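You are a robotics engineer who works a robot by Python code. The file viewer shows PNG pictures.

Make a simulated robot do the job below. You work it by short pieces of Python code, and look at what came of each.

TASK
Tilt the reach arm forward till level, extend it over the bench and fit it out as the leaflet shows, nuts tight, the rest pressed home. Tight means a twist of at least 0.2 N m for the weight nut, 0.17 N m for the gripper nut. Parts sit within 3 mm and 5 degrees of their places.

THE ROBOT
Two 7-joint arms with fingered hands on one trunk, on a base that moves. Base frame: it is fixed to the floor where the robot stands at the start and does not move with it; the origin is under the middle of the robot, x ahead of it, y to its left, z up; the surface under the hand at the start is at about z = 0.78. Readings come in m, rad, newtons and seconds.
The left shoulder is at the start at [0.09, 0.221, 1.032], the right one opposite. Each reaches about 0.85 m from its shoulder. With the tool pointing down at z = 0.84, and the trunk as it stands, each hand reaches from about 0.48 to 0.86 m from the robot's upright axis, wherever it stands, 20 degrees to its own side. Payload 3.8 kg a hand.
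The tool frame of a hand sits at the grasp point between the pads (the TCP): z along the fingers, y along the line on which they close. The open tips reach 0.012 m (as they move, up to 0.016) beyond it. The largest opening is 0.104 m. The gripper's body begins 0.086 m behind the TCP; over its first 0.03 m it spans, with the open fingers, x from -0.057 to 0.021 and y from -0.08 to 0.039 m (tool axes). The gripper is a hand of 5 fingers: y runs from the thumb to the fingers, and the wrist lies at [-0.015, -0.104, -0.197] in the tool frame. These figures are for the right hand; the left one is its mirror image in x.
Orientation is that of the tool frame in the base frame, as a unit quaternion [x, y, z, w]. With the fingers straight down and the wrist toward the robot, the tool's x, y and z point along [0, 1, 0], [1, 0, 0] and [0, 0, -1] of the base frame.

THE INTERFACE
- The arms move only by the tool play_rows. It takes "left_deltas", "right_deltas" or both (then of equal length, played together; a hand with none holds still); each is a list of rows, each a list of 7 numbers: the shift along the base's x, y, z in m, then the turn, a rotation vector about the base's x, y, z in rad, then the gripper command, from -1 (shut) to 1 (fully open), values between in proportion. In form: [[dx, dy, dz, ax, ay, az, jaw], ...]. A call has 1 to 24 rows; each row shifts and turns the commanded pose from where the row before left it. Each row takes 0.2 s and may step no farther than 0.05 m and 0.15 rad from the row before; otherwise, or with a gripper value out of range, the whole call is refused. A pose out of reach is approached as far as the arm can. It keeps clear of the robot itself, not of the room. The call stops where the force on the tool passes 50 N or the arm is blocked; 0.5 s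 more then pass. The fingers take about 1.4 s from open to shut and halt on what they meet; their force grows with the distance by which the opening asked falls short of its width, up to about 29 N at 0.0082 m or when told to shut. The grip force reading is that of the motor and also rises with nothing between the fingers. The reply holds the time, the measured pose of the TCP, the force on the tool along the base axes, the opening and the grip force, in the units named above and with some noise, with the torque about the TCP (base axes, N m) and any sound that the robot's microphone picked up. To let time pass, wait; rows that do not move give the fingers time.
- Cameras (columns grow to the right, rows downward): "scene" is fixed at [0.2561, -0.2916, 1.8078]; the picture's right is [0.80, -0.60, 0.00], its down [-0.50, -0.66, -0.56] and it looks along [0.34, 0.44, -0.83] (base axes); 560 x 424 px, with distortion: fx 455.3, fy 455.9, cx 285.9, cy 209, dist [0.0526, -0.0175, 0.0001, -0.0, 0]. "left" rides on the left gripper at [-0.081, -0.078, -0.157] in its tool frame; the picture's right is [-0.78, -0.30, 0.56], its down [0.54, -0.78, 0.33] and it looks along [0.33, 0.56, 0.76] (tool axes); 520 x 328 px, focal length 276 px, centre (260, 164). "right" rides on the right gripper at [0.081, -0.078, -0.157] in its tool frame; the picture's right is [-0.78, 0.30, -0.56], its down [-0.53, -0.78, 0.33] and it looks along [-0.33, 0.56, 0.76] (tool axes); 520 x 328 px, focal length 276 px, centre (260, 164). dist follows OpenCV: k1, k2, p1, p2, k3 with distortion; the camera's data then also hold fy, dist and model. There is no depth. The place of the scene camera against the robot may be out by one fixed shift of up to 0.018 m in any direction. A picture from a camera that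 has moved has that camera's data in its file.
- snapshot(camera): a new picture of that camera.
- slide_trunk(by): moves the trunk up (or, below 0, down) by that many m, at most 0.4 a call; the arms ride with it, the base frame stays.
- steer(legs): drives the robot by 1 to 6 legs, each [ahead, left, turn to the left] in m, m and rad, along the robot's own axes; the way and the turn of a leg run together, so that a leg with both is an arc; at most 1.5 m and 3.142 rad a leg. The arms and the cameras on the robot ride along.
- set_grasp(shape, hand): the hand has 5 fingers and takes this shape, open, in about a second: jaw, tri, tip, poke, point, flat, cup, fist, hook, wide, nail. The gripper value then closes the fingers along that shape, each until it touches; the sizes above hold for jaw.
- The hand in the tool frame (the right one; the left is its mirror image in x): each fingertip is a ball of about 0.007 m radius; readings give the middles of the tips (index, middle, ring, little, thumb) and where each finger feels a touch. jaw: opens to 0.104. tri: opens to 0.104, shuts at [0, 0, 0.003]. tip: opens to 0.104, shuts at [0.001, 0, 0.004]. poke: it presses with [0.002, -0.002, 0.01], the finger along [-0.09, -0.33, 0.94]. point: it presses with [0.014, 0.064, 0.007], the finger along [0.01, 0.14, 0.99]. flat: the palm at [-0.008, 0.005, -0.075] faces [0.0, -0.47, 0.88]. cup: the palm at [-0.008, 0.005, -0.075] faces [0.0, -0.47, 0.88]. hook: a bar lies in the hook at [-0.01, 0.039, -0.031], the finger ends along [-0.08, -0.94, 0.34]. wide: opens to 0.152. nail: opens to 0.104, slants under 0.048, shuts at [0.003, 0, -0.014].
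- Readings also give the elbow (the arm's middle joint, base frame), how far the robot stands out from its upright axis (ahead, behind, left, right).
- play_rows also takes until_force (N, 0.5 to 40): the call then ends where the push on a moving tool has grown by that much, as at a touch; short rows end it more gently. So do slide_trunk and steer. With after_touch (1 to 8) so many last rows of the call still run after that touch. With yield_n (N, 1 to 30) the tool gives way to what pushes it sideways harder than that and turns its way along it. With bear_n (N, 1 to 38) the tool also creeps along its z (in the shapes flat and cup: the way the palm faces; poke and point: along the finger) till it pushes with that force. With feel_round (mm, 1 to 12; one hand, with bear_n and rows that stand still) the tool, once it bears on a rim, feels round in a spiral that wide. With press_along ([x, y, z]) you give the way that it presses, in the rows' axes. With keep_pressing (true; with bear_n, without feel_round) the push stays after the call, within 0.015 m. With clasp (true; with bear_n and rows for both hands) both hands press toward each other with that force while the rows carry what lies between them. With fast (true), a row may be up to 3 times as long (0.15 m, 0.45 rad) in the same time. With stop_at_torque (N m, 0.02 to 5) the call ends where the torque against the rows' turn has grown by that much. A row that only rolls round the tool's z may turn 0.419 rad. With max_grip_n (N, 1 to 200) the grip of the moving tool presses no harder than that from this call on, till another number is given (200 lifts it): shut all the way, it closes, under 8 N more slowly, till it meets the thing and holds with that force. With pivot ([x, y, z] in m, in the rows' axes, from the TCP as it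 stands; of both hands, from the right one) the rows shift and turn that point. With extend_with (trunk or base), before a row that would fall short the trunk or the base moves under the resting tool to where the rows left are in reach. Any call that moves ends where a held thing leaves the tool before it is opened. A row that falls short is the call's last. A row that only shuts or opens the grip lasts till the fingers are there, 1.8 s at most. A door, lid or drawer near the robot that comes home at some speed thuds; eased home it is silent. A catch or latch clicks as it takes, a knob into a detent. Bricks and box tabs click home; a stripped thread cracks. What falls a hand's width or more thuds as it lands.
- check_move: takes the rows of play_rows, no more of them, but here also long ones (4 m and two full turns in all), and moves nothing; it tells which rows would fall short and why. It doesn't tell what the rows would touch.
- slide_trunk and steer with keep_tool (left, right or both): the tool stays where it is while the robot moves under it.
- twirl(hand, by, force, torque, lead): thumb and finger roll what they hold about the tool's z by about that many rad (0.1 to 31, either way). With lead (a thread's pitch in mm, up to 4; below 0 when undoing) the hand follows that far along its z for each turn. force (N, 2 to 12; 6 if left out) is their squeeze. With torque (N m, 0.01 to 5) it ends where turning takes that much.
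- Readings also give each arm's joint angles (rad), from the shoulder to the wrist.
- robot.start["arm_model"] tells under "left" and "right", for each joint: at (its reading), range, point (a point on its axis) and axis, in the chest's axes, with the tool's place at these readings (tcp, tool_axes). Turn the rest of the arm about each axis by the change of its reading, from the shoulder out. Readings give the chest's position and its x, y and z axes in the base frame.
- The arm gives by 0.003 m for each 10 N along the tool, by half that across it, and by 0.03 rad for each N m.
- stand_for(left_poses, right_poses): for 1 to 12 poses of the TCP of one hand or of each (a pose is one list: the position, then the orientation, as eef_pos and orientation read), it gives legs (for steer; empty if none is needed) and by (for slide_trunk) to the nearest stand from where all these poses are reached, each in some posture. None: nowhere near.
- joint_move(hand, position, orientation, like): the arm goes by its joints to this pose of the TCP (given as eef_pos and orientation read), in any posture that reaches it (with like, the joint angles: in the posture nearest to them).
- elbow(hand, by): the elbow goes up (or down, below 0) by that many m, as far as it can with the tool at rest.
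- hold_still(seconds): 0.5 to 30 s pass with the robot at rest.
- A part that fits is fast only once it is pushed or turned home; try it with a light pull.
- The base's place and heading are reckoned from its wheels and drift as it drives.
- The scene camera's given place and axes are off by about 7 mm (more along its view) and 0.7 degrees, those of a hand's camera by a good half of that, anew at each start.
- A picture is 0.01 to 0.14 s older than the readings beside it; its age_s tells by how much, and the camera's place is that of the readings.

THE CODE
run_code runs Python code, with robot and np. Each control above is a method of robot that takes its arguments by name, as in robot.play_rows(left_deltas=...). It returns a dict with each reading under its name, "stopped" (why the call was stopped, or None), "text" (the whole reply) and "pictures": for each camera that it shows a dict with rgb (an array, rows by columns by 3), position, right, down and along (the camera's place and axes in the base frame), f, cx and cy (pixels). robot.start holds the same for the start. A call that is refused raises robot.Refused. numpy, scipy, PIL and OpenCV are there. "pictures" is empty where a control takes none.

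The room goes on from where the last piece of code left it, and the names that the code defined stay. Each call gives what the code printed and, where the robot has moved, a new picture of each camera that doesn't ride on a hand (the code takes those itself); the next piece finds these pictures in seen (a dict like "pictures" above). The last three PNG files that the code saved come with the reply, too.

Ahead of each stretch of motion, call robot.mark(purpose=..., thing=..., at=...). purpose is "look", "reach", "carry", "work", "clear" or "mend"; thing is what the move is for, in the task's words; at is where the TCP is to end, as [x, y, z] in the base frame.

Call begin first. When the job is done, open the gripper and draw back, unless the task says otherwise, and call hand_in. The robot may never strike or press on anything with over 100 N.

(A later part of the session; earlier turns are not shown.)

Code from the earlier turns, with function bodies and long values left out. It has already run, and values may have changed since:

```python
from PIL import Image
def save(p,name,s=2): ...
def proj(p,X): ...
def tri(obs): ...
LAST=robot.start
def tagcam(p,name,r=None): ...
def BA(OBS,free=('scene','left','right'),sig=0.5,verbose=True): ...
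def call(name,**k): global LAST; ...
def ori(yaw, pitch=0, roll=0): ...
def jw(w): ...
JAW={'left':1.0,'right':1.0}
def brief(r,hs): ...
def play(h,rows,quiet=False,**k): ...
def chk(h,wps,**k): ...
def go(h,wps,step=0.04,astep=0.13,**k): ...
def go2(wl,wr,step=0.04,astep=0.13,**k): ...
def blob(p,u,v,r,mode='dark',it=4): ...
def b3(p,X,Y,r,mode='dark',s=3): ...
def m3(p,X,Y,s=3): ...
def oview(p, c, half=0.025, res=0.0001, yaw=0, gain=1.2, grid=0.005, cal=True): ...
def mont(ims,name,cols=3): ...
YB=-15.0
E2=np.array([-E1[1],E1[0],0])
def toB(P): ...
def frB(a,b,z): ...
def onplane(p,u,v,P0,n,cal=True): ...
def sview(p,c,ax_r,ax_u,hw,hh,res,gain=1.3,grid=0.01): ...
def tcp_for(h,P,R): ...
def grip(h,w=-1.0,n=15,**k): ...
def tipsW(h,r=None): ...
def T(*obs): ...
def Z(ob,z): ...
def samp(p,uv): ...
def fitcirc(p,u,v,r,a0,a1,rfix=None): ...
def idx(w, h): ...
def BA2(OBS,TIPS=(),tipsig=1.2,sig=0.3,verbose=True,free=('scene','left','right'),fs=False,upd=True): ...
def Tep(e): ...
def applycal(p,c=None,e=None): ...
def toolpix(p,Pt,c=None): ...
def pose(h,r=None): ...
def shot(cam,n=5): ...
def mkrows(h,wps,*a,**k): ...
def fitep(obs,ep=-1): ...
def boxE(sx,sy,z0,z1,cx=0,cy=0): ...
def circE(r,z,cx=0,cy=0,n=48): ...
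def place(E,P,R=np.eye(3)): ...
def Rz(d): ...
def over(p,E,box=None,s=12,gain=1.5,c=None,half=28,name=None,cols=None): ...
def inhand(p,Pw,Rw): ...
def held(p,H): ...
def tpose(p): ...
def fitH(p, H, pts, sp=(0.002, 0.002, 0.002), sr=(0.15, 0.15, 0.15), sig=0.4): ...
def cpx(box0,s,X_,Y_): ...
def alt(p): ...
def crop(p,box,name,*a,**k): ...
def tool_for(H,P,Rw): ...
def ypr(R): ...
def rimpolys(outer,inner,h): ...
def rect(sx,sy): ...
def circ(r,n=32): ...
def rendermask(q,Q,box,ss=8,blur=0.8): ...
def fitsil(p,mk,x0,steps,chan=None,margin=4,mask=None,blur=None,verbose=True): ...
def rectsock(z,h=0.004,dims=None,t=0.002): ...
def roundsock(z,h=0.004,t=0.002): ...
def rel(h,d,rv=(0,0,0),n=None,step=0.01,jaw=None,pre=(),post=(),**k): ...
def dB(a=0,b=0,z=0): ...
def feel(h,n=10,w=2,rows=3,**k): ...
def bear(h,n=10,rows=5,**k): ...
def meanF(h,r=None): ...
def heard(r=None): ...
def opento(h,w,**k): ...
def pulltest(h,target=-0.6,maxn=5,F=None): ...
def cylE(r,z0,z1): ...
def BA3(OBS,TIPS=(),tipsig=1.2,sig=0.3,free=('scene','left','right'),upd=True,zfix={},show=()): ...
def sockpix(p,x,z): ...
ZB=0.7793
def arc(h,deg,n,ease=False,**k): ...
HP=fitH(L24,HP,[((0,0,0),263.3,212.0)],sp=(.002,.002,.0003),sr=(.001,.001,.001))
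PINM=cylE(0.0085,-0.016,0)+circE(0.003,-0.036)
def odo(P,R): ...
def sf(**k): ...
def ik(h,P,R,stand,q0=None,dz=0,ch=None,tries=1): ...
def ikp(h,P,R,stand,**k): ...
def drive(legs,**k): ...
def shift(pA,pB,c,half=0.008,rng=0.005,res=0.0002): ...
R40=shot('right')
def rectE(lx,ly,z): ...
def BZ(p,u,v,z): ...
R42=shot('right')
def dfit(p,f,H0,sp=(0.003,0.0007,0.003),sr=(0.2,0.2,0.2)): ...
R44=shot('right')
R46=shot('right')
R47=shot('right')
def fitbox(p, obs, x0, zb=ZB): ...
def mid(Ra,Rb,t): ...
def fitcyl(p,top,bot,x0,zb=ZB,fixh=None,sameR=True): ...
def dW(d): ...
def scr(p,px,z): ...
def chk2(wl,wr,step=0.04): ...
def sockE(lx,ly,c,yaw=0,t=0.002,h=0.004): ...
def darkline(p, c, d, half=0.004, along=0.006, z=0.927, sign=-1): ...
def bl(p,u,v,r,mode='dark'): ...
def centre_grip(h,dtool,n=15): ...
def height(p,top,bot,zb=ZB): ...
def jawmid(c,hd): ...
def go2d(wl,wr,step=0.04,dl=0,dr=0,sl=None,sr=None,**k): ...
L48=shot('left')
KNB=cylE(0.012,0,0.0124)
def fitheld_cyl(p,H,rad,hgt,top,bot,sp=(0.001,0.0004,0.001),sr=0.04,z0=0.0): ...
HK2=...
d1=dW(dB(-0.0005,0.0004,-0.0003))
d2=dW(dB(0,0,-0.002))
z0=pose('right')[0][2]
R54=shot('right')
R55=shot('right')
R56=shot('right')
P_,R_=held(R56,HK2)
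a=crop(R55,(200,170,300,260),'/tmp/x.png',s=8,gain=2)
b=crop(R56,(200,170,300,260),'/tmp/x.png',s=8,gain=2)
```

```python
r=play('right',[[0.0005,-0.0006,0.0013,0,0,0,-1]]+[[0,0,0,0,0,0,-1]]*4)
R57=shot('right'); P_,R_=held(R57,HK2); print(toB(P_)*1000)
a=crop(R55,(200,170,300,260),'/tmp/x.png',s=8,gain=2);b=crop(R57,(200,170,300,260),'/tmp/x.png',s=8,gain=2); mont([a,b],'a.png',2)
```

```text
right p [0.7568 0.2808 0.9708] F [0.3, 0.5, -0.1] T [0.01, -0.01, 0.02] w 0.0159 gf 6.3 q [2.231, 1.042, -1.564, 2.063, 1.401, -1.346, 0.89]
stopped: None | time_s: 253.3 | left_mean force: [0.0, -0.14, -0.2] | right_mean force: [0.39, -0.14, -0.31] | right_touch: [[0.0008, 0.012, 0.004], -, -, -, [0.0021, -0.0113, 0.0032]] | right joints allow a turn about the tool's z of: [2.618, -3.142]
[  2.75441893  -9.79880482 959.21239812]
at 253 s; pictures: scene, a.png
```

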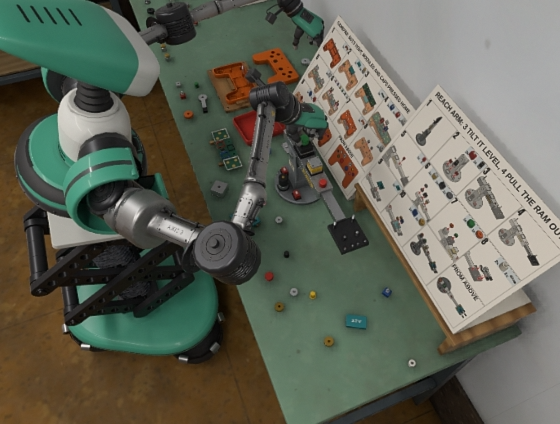

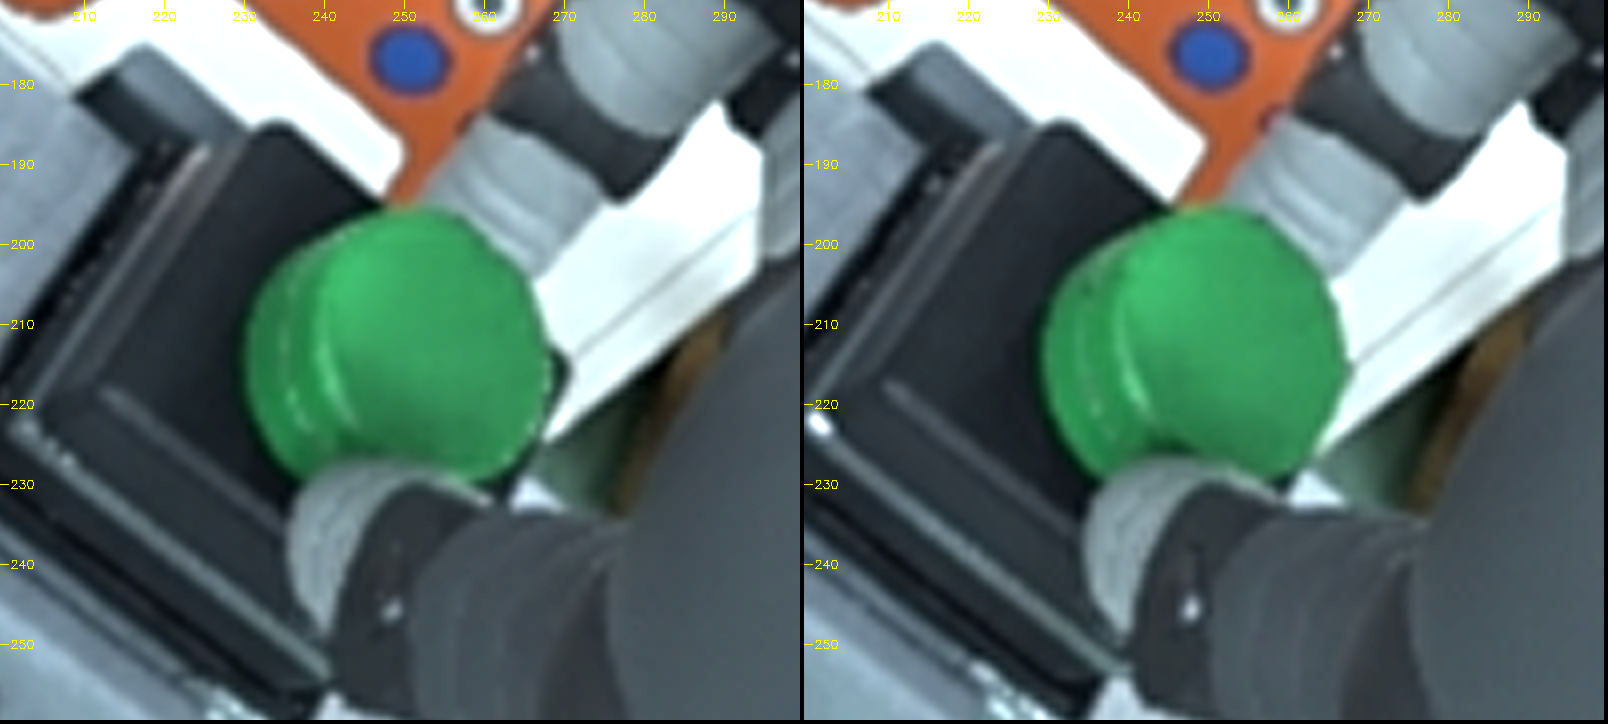

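```python
robot.mark(purpose='work',thing='green knob',at=[float(x) for x in frB(0.002,-0.009,0.979)])
r=play('right',[[0,0,-0.003,0,0,0,-1],[0,0,0,0,0,0,jw(0.032)]]+[[0,0,0.009,0,0,0,jw(0.032)]]*2+[[0,0,0,0,0,0,jw(0.001)]])
R58=shot('right')
print(toB(pose('right')[0]),LAST['right_fingertips'])
crop(R58,(190,170,300,270),'a.png',s=10,gain=2)
```

```text
right p [0.7584 0.2811 0.985 ] F [0.1, 0.2, 0.2] T [-0.03, 0.01, 0.01] w 0.0 gf 9.1 q [2.244, 1.028, -1.538, 2.04, 1.428, -1.374, 0.876]
stopped: None | time_s: 256.8 | right joints allow a turn about the tool's z of: [2.618, -2.793]
[ 0.00174942 -0.01122449  0.985     ] [[0.0021, 0.0048, 0.0045], [-0.0079, -0.004, -0.0474], [-0.0246, -0.0068, -0.0551], [-0.0368, -0.0089, -0.0622], [0.0002, -0.007, 0.0042]]
at 257 s; pictures: scene, a.png
```

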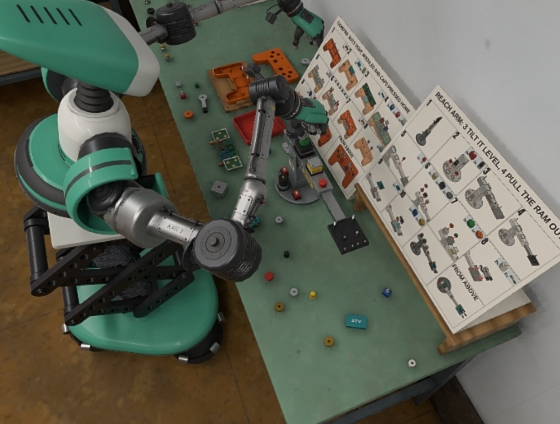

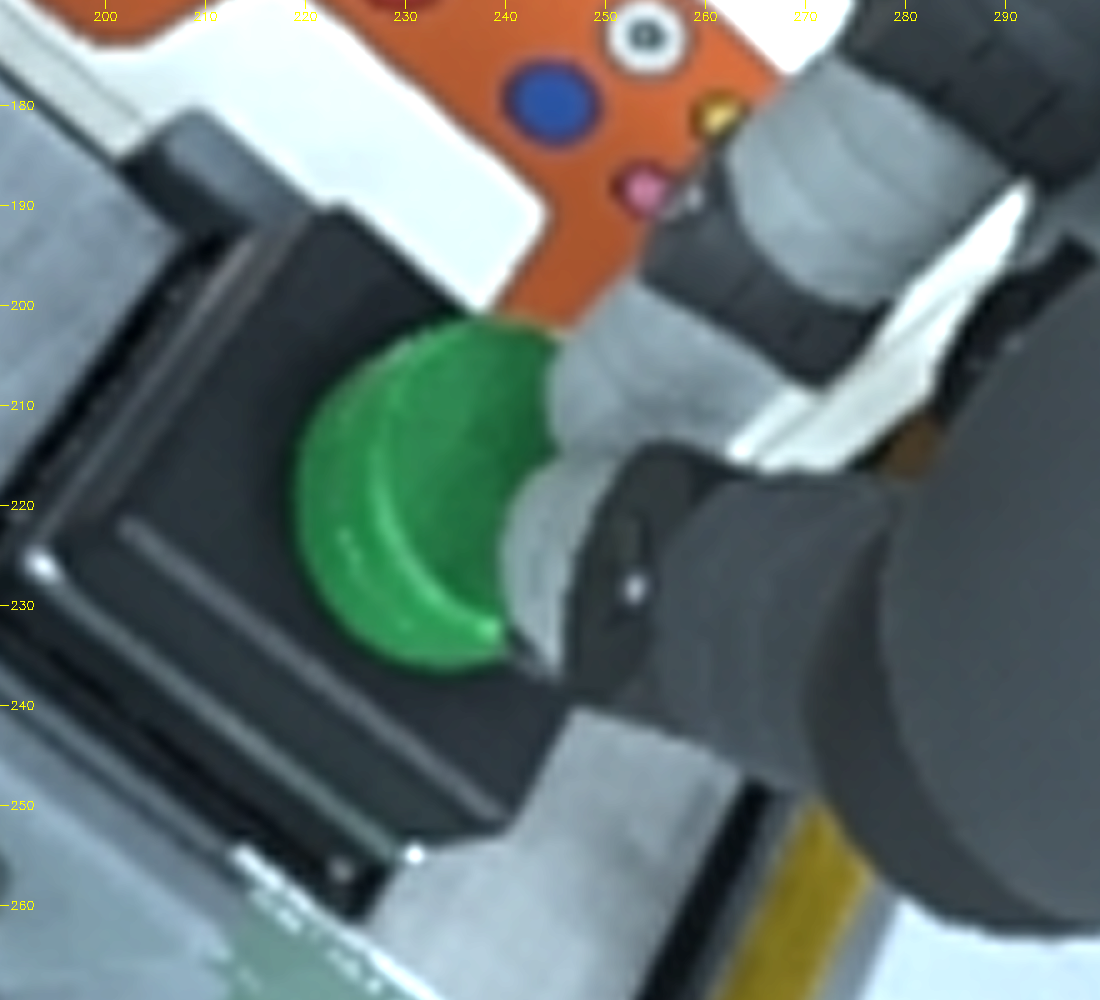

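```python
d=dW(pose('right')[1]@np.array([0.0016,0.0025,0.002]))
r=play('right',[[*map(float,d),0,0,0,JAW['right']]]+[[0,0,-0.003,0,0,0,JAW['right']]]*6,until_force=14)
print(heard())
R59=shot('right')
crop(R59,(190,170,300,270),'a.png',s=10,gain=2)
```

```text
right p [0.7623 0.2819 0.9807] F [0.6, -0.1, 2.2] T [-0.01, -0.03, 0.0] w 0.0 gf 14.3 q [2.225, 1.025, -1.536, 2.044, 1.407, -1.361, 0.888]
stopped: stopped in row 7 (right hand): the force on the tool changed by as much as was asked; the commanded pose now lies on the row's line, as far along as the tool got | time_s: 258.6 | right joints allow a turn about the tool's z of: [2.618, -2.967] | heard: snap | stopped in row 7 (right hand): the force on the tool changed by as much as was asked; the commanded pose now lies on the row's line, as far along as the tool got
['heard: snap']
at 259 s; pictures: scene, a.png
```

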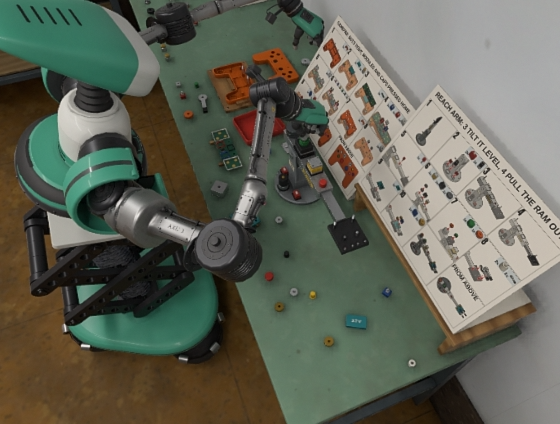

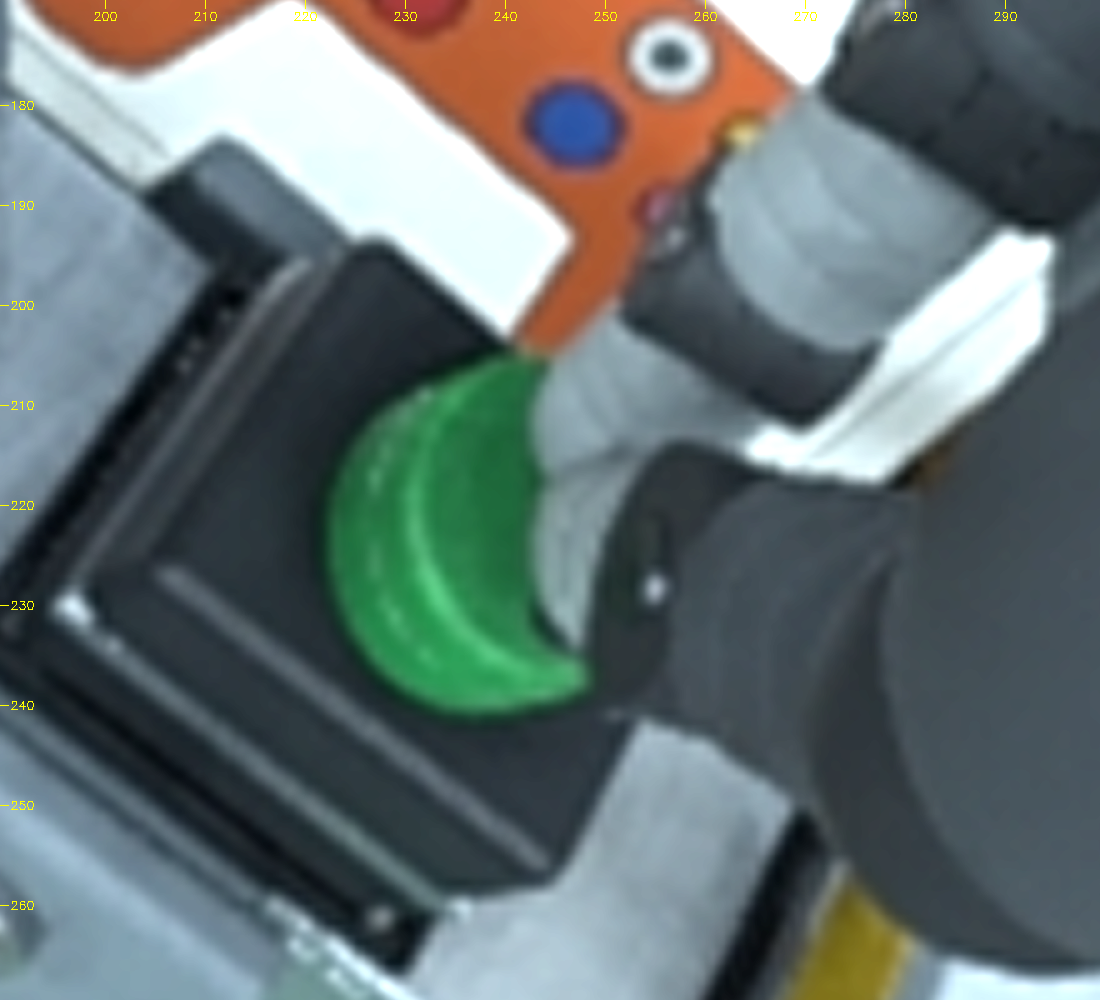

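```python
print(HP[0], np.round(PINM[0][:1],4), np.round(PINM[1][:1],4), [np.round(e[0],4) for e in PINM])
for nm in ['L26','L27','L28','L29','L30','L31']:
    p=globals()[nm]; P_,R_=tpose(p); print(nm,np.round(toB(P_),4),ypr(R_),np.round(toB(held(p,HP)[0]),4), p['tips'][[0,4]].tolist() if 'tips' in p else '')
ims=[crop(globals()[nm],(215,165,315,265),'/tmp/x.png',s=6,gain=1.4) for nm in ['L28','L29','L30','L31']]
mont(ims,'a.png',2)
```

```text
[-0.00238414 -0.00245216 -0.00258467] [[ 0.0085  0.     -0.016 ]] [[0.0085 0.     0.    ]] [array([ 0.0085,  0.    , -0.016 ]), array([0.0085, 0.    , 0.    ]), array([ 0.003,  0.   , -0.036])]
L26 [ 0.0045 -0.1225  0.9365] [-9.9 -0.1 -0.3] [ 0.0016 -0.1244  0.9391] [[-0.0013, 0.0118, 0.003], [-0.0015, -0.0164, 0.0031]]
L27 [ 0.0048 -0.1214  0.9372] [-9.7  0.2 -0.4] [ 0.002  -0.1233  0.9398] [[-0.0058, 0.0116, 0.0039], [0.0003, -0.0152, 0.003]]
L28 [ 0.0047 -0.1197  0.938 ] [-9.8  0.  -0.1] [ 0.0019 -0.1216  0.9406] [[-0.0058, 0.0116, 0.0039], [-0.0049, -0.0148, 0.0033]]
L29 [-0.0011 -0.1236  0.9565] [-9.8 -0.1 -0.2] [-0.0039 -0.1255  0.9591] [[-0.001, 0.0145, 0.0042], [-0.0004, -0.0137, 0.0032]]
L30 [-0.0014 -0.1253  0.9506] [-9.6  0.9 -0.4] [-0.0043 -0.1273  0.9532] [[-0.0019, 0.0024, 0.0044], [0.001, -0.0069, 0.0044]]
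L31 [-0.0903  0.2511  0.9808] [-25.5  -0.5 -10.1] [-0.0933  0.2504  0.9838] [[-0.0001, 0.0319, 0.004], [0.001, -0.0329, 0.003]]
at 259 s; pictures: a.png
```

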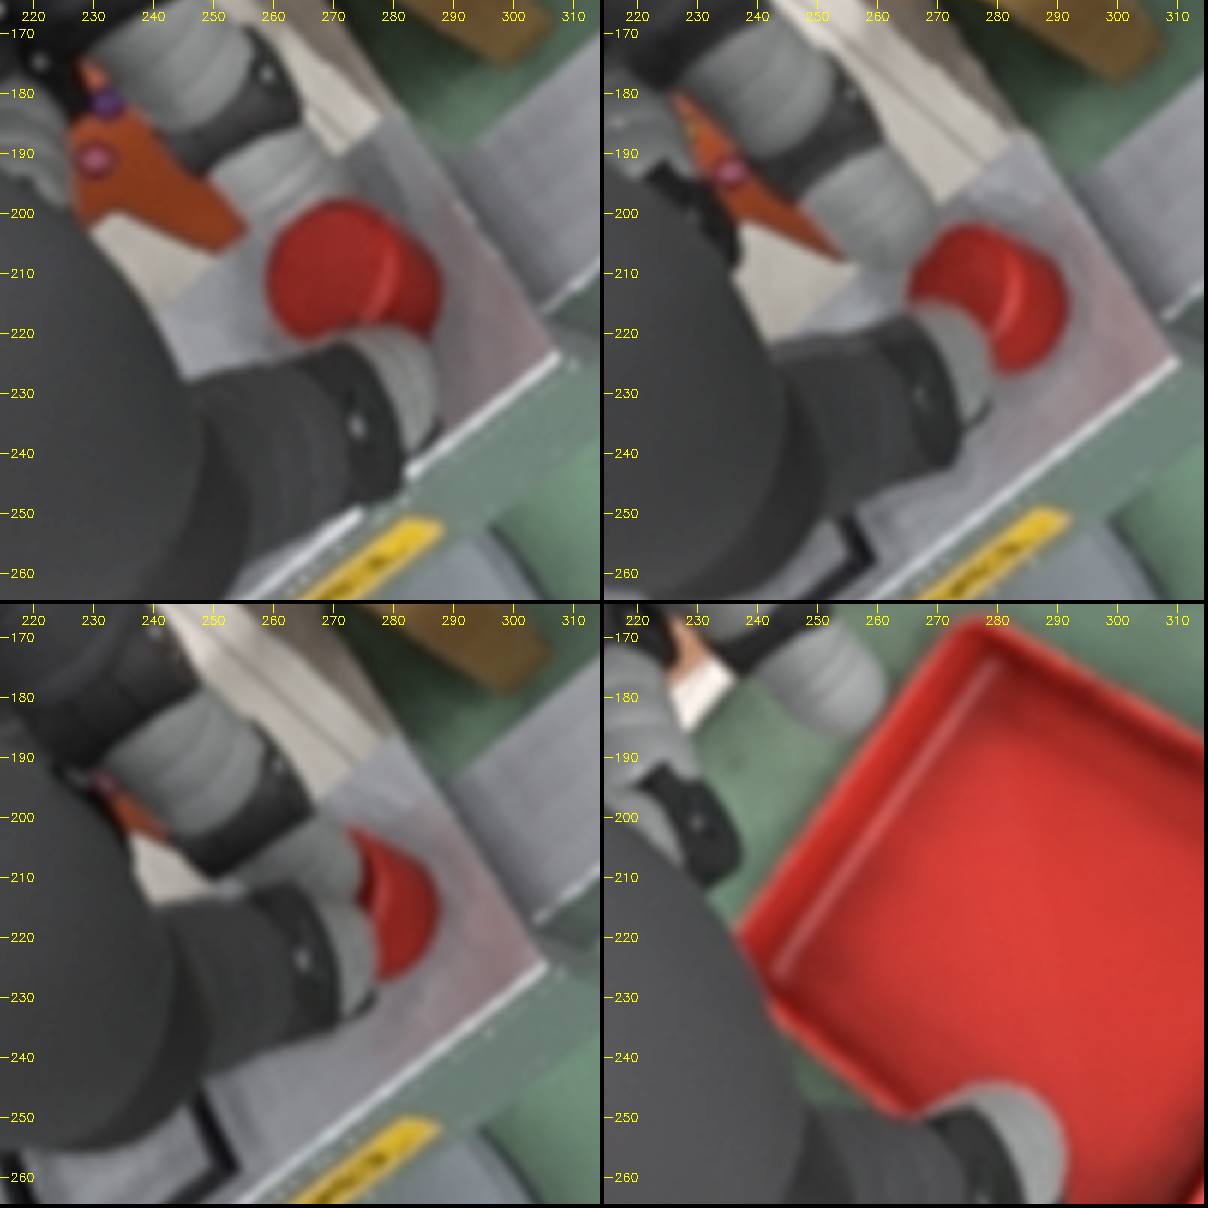

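```python
from scipy.ndimage import map_coordinates
def studview(p,c,z0,z1,res=0.00005):
    pc=applycal(p); C=np.array(pc['position']); d=(c-C); d[2]=0; d/=np.linalg.norm(d); t=np.array([d[1],-d[0],0])
    zs=np.arange(z1,z0,-res); xs=np.arange(-0.006,0.006,res)
    Pp=c[None,None,:]*[1,1,0]+zs[:,None,None]*np.array([0,0,1.])+xs[None,:,None]*t-d*np.sqrt(np.clip(0.003**2-xs**2,0,None))[None,:,None]
    q=proj(pc,Pp.reshape(-1,3)).reshape(len(zs),len(xs),2)
    im=np.stack([map_coordinates(p['rgbf'][...,k],[q[...,1],q[...,0]],order=3) for k in range(3)],-1)
    return np.clip(im,0,255).astype(np.uint8)
ims=[studview(p,frB(0.003,0.059,0),0.935,0.967) for p in (R40,R42,R44,R46,R47)]
Image.fromarray(np.hstack(ims)).save('a.png')
b=oview(L48,frB(0.24,0.452,ZB+0.008),half=0.05,res=0.0001,yaw=YB,gain=1.5); mont([b],'b.png',1)
```

```text
at 259 s; pictures: a.png, b.png
```

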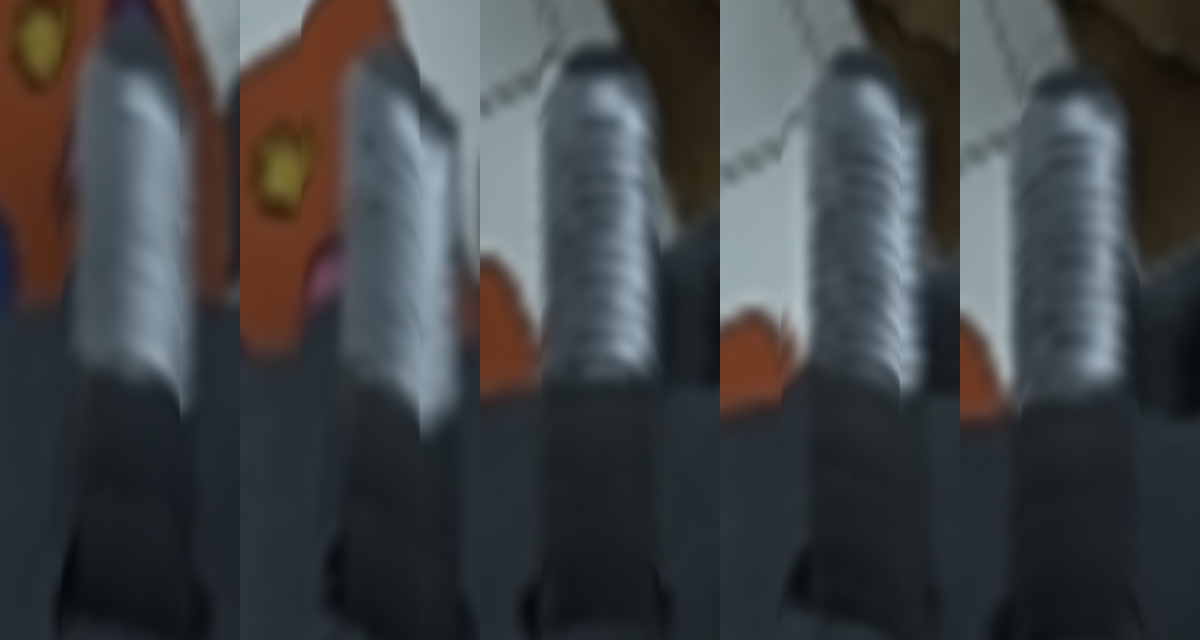

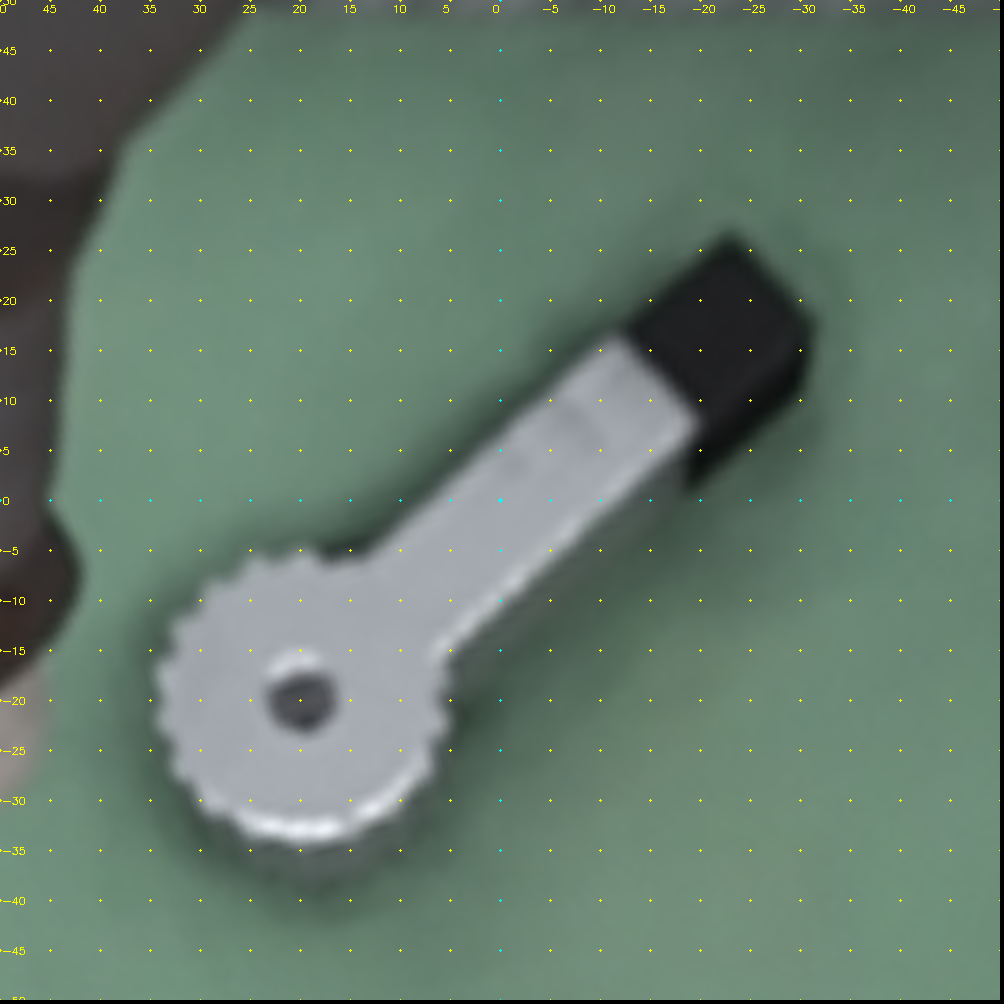

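```python
j2c=frB(0.2203,0.4717,ZB); j2h=-48.3
RJ2=ori(YB+j2h,0,6)
PJ=tcp_for('left',jawmid(j2c,j2h)+[0,0,0.008],RJ2); PJ[2]=ZB+0.017
on=frB(-0.2174,0.3722,ZB)
RN=ori(YB+50,0,0)
PNh=tcp_for('right',on+[0,0,0.05],RN)
Pr_,Rr_=pose('right')
wr=[(Pr_+[0,0,0.03],Rr_,jw(0.01)),(frB(-0.10,0.17,0.97),mid(Rr_,RN,0.5),jw(0.04)),(PNh+[0,0,0.03]-E2*0.03,RN,jw(0.042)),(PNh,RN,jw(0.042))]
wl=[(PJ+[0,0,0.015],RJ2,jw(0.09)),(PJ,RJ2,jw(0.09))]
chk2(wl,wr,0.035)
```

```text
2 16
left hand would fall short: row 1, 2 (row 1: the arm is stretched; short by 0.003 m and 0.0 rad; the last pose is in reach with the trunk moved by -0.05 m; with extend_with the robot looks for a place from which the rows are in reach)
at 259 s; pictures: scene
```

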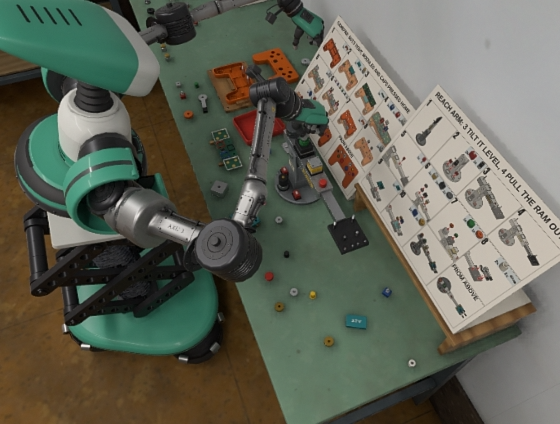

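```python
for rl in (8,10,12,15):
    RJ2=ori(YB+j2h,0,rl)
    PJ=tcp_for('left',jawmid(j2c,j2h)+[0,0,0.008],RJ2); PJ[2]=ZB+0.012
    print(rl,robot.check_move(left_deltas=mkrows('left',[(PJ+[0,0,0.015],RJ2,jw(0.09)),(PJ,RJ2,jw(0.09))],0.02,0.13))['text'].split('\n')[0][:200])
    ikp('left',PJ,RJ2,(-0.532,0.15,0))
print(LAST['left_joint angles'])
```

```text
8 every row is in reach
left [0.237 0.453 0.791] err 0.0 [ 1.67  0.4  -0.92  0.37  1.46 -1.14 -1.1 ] elbow [-0.17  0.46  1.  ]
10 every row is in reach
left [0.237 0.453 0.791] err 0.0 [ 1.62  0.48 -0.97  0.52  1.48 -1.1  -1.02] elbow [-0.17  0.48  0.99]
12 every row is in reach
left [0.237 0.453 0.791] err 0.0 [ 1.6   0.52 -0.99  0.63  1.46 -1.07 -0.98] elbow [-0.18  0.49  0.98]
15 every row is in reach
left [0.237 0.453 0.791] err 0.0 [ 1.57  0.57 -1.02  0.74  1.44 -1.02 -0.92] elbow [-0.19  0.51  0.97]
[1.752, 0.534, -1.189, 0.562, 1.672, -1.152, -0.965]
at 259 s; pictures: scene
```

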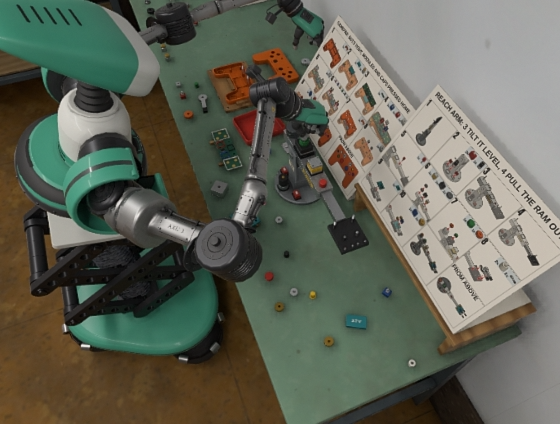

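```python
RJ2=ori(YB+j2h,0,11)
PJ=tcp_for('left',jawmid(j2c,j2h)+[0,0,0.008],RJ2); PJ[2]=ZB+0.018
wl=[(PJ+[0,0,0.015],RJ2,jw(0.09)),(PJ,RJ2,jw(0.09))]
robot.mark(purpose='reach',thing='weight nut (right hand) and jaw (left hand)',at=[float(x) for x in PNh])
go2d(wl,wr,0.035,sl=0.006,dl=4)
L49=shot('left'); R60=shot('right')
save(L49,'a.png',3); save(R60,'b.png',3)
```

```text
16 None [('left', [0.2357, 0.4522, 0.7977], 0.0903, [1.0, -0.5, -0.7]), ('right', [-0.2188, 0.3708, 0.8315], 0.0428, [-0.6, -0.1, 0.0])] []
at 262 s; pictures: scene, a.png, b.png
```

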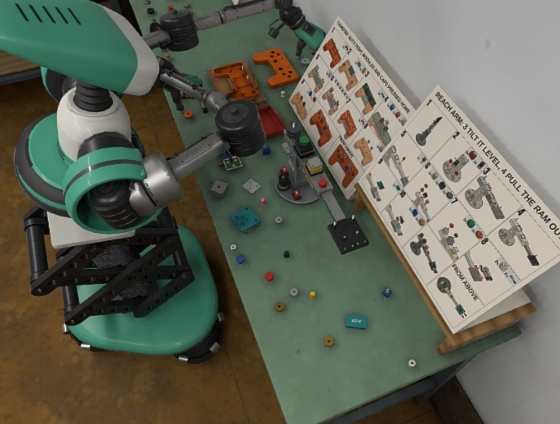

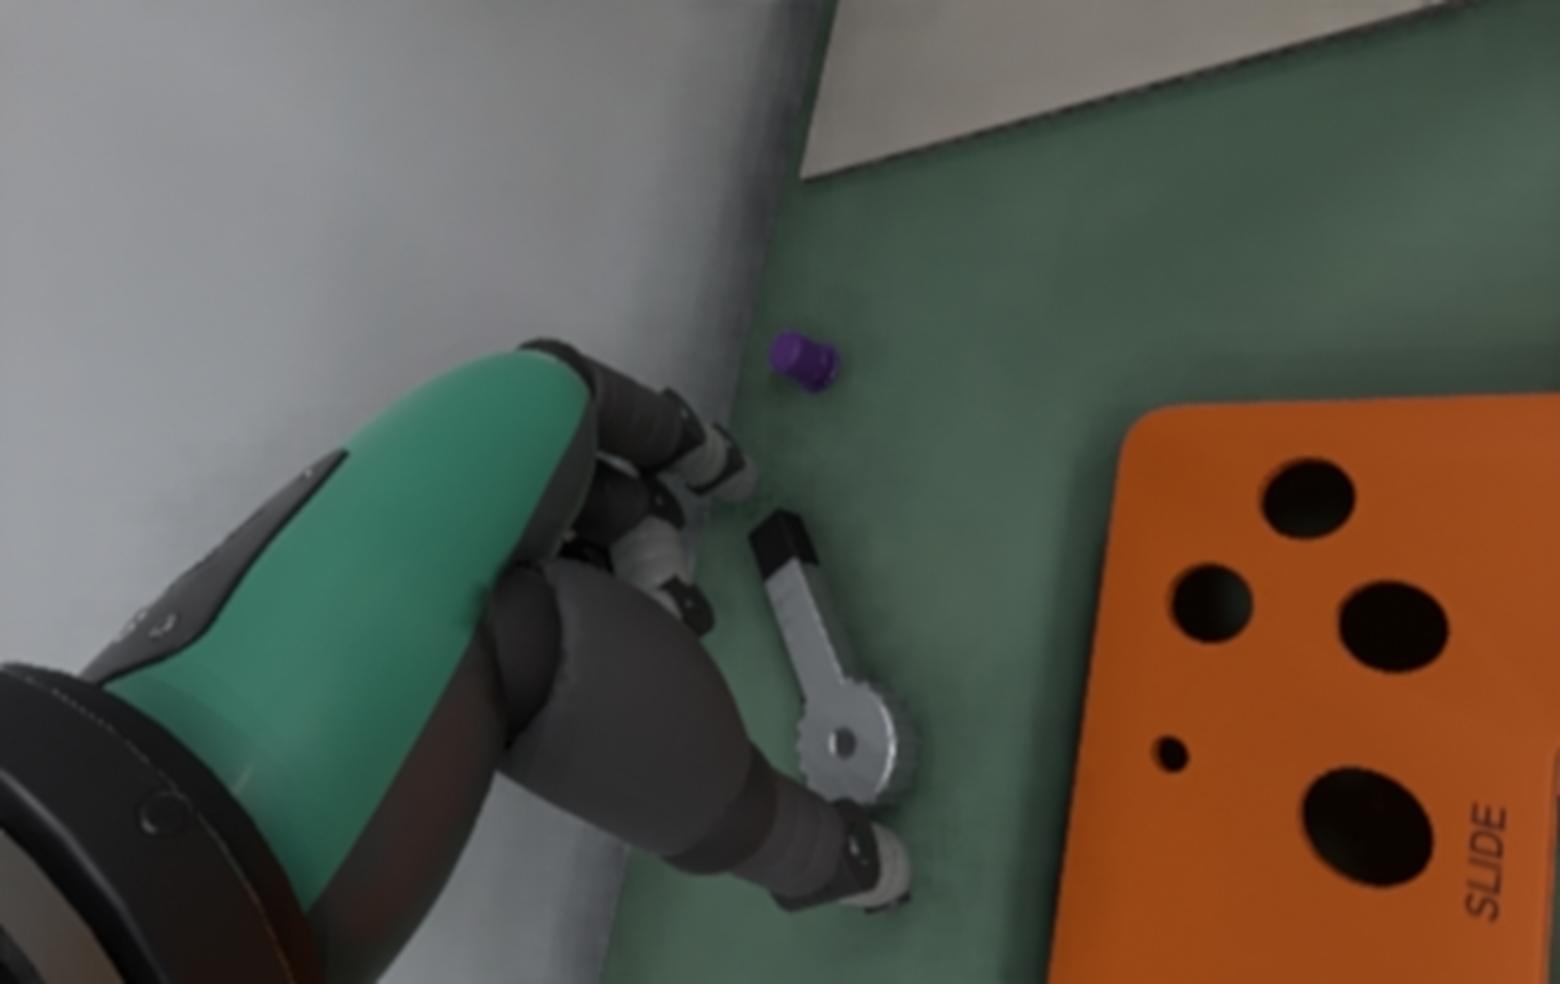

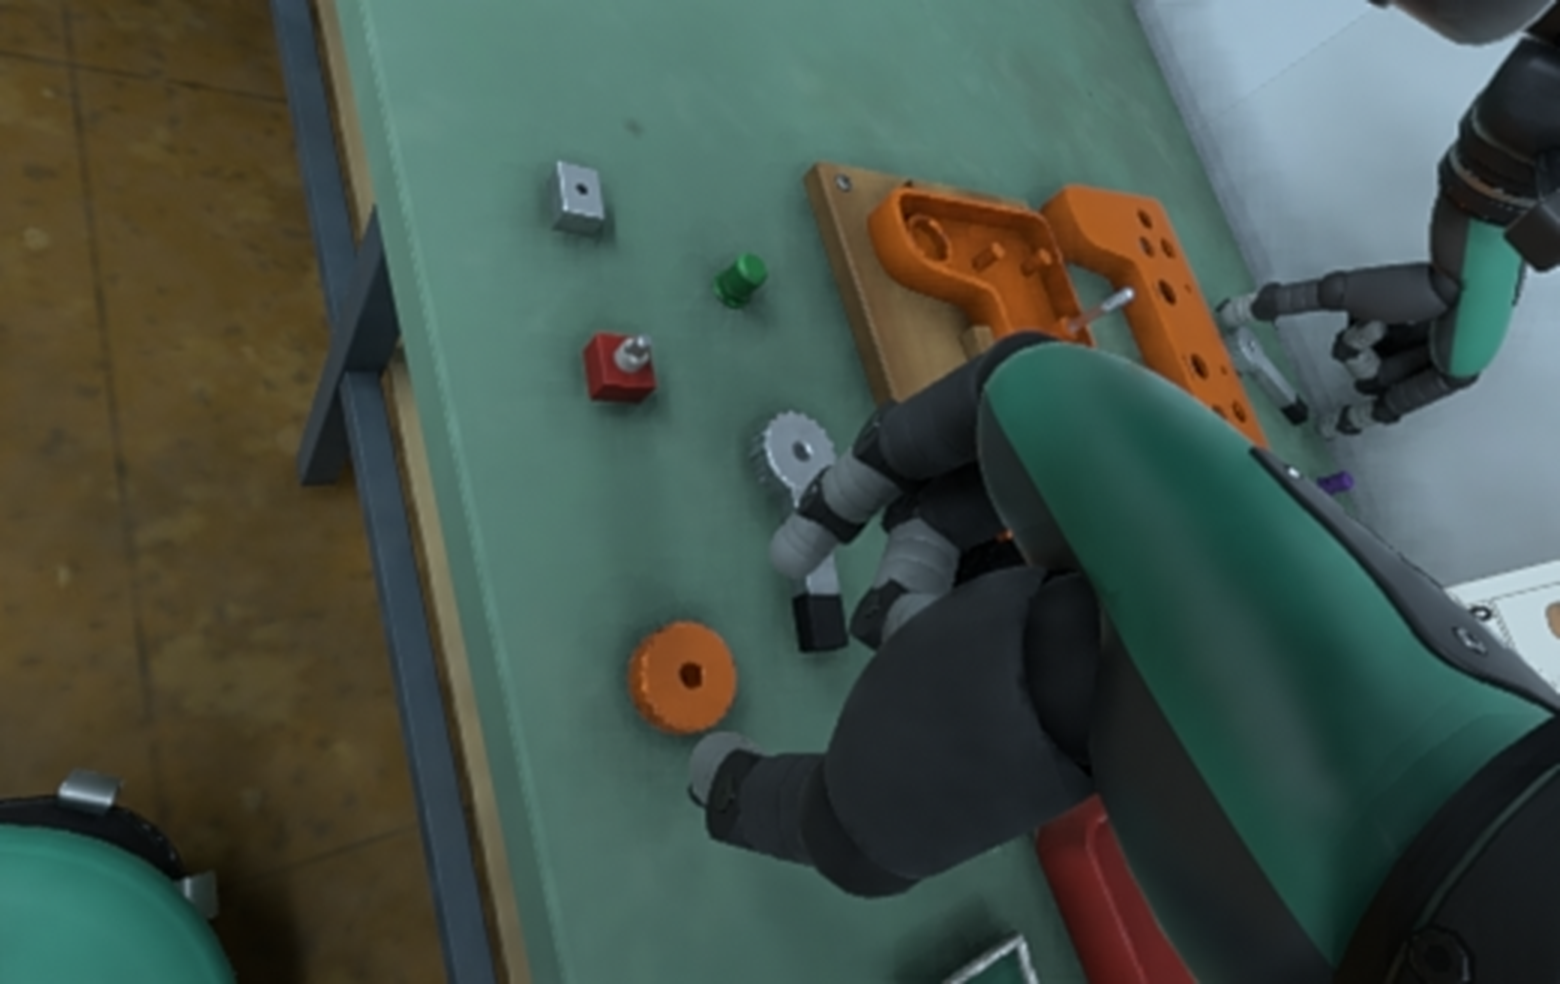

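```python
crop(R60,(203,200,253,250),'a.png',s=20,gain=1.5)
Pl_,Rl_=tpose(L49)
yl=YB+j2h
c0=jawmid(j2c,j2h)+[0,0,0.008]
b=oview(L49,c0,half=0.055,res=0.0001,yaw=yl,gain=1.5); mont([b],'b.png',1)
print(LAST['left_fingertips']); 
for t in np.array(LAST['left_fingertips'])[[0,4]]: print(np.round(Rz(-yl)@(Pl_+Rl_@t-c0)*1000,1))
```

```text
[[0.0004, 0.0525, 0.0038], [0.0089, -0.0033, -0.0473], [0.025, -0.0065, -0.0548], [0.0363, -0.0078, -0.0613], [0.0004, -0.0524, 0.003]]
[52.9 -0.7  5.4]
[-52.   -0.7   6.5]
at 262 s; pictures: a.png, b.png
```

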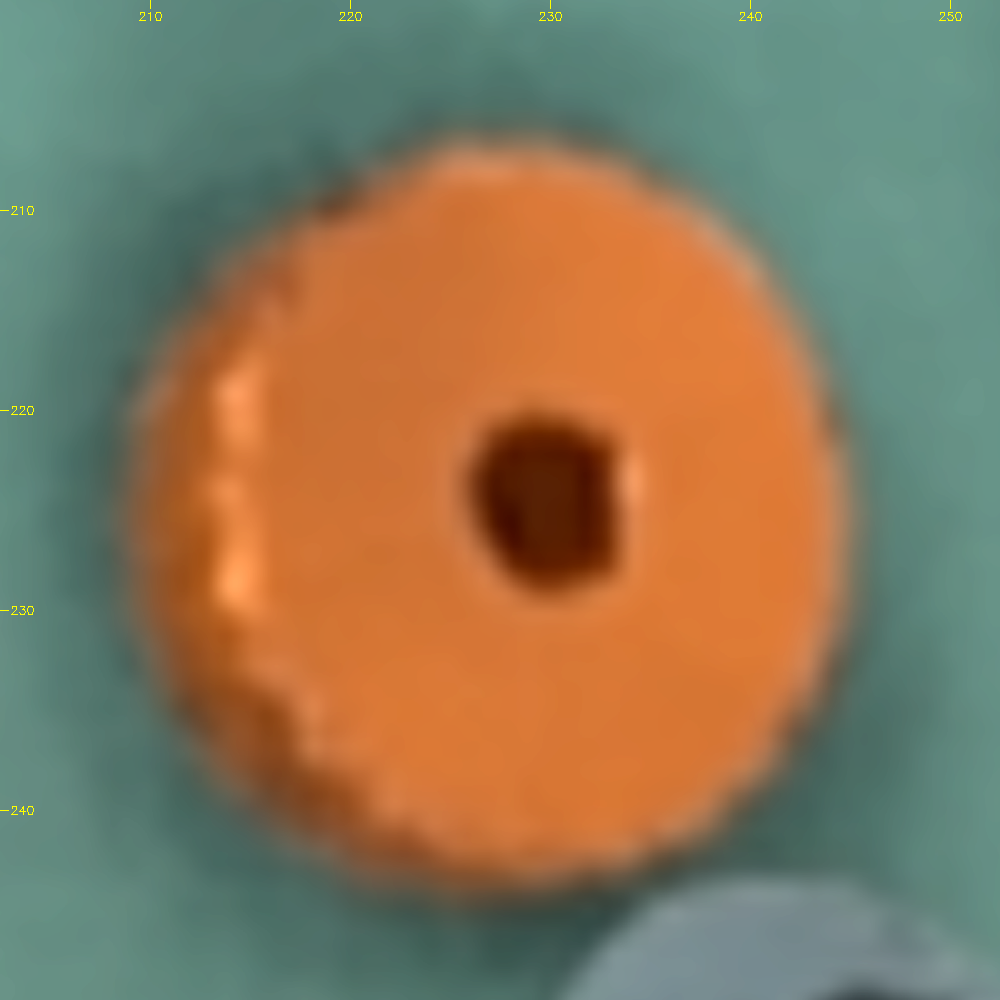

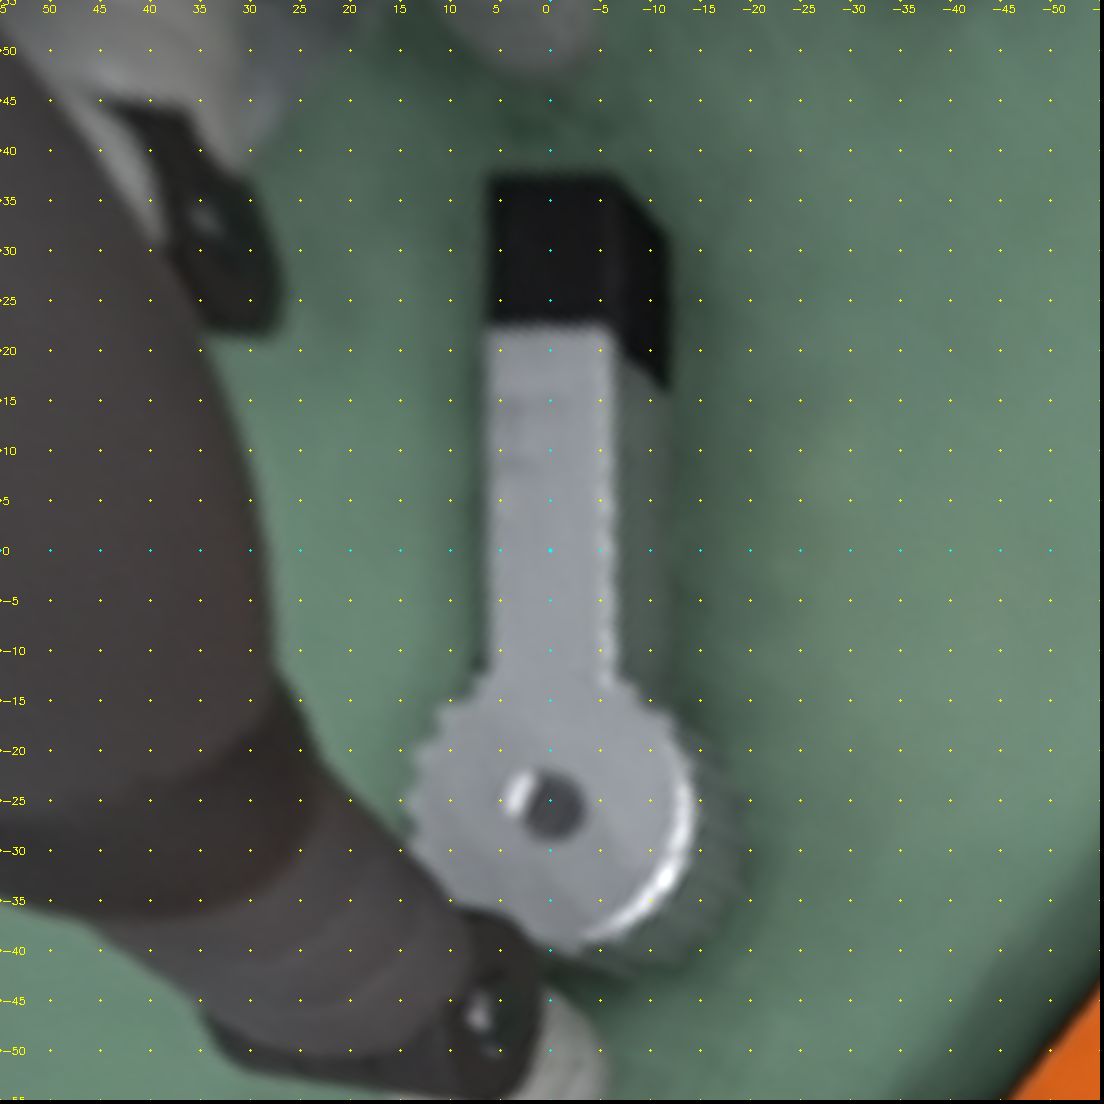

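```python
n1=fitcyl(R60,[(228,206.3),(245,225),(230,243),(241,213),(241,238),(213.3,222),(217,236)],[(209,225),(212,235),(217.5,241)],[-0.217,0.372,0.014,0.011])
print(BZ(R60,229.8,224.7,ZB+n1[3]))
robot.mark(purpose='reach',thing='jaw',at=[float(x) for x in pose('left')[0]-[0,0,0.006]])
d=dW(Rz(yl)@np.array([-0.0014,0.0007,-0.002]))
r=play('left',[[*map(float,d),0,0,0,JAW['left']]]+[[0,0,-0.0015,0,0,0,JAW['left']]]*4,until_force=1.5)
L50=shot('left'); Pl_,Rl_=tpose(L50); print(pose('left')[0][2]-ZB,Pl_[2]-ZB)
for t in np.array(LAST['left_fingertips'])[[0,4]]: print(np.round(Rz(-yl)@(Pl_+Rl_@t-c0)*1000,1))
b=oview(L50,c0,half=0.055,res=0.0001,yaw=yl,gain=1.5); mont([b],'b.png',1)
```

```text
[-0.2156  0.3705  0.0147  0.0071] [ 0.  -0.2  0.1  0.   0.2 -0.1  0.1  0.2 -0.1 -0.2]
[-215.6  370.1  786.4]
left p [1.1063 0.6688 0.7906] F [0.3, -0.3, 1.2] T [0.01, 0.0, -0.01] w 0.0903 gf 0.1 q [1.679, 0.471, -1.171, 0.468, 1.656, -1.054, -1.068]
stopped: stopped in row 5 (left hand): the force on the tool changed by as much as was asked; the commanded pose now lies on the row's line, as far along as the tool got | time_s: 264.0 | left_touch: [[-0.0008, 0.052, 0.01], -, -, -, -] | left joints allow a turn about the tool's z of: [0.0, -2.094] | stopped in row 5 (left hand): the force on the tool changed by as much as was asked; the commanded pose now lies on the row's line, as far along as the tool got
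0.011299999999999866 0.010330020128240802
[51.5  1.1 -1.4]
[-53.4   1.3  -0.5]
at 264 s; pictures: scene, b.png
```

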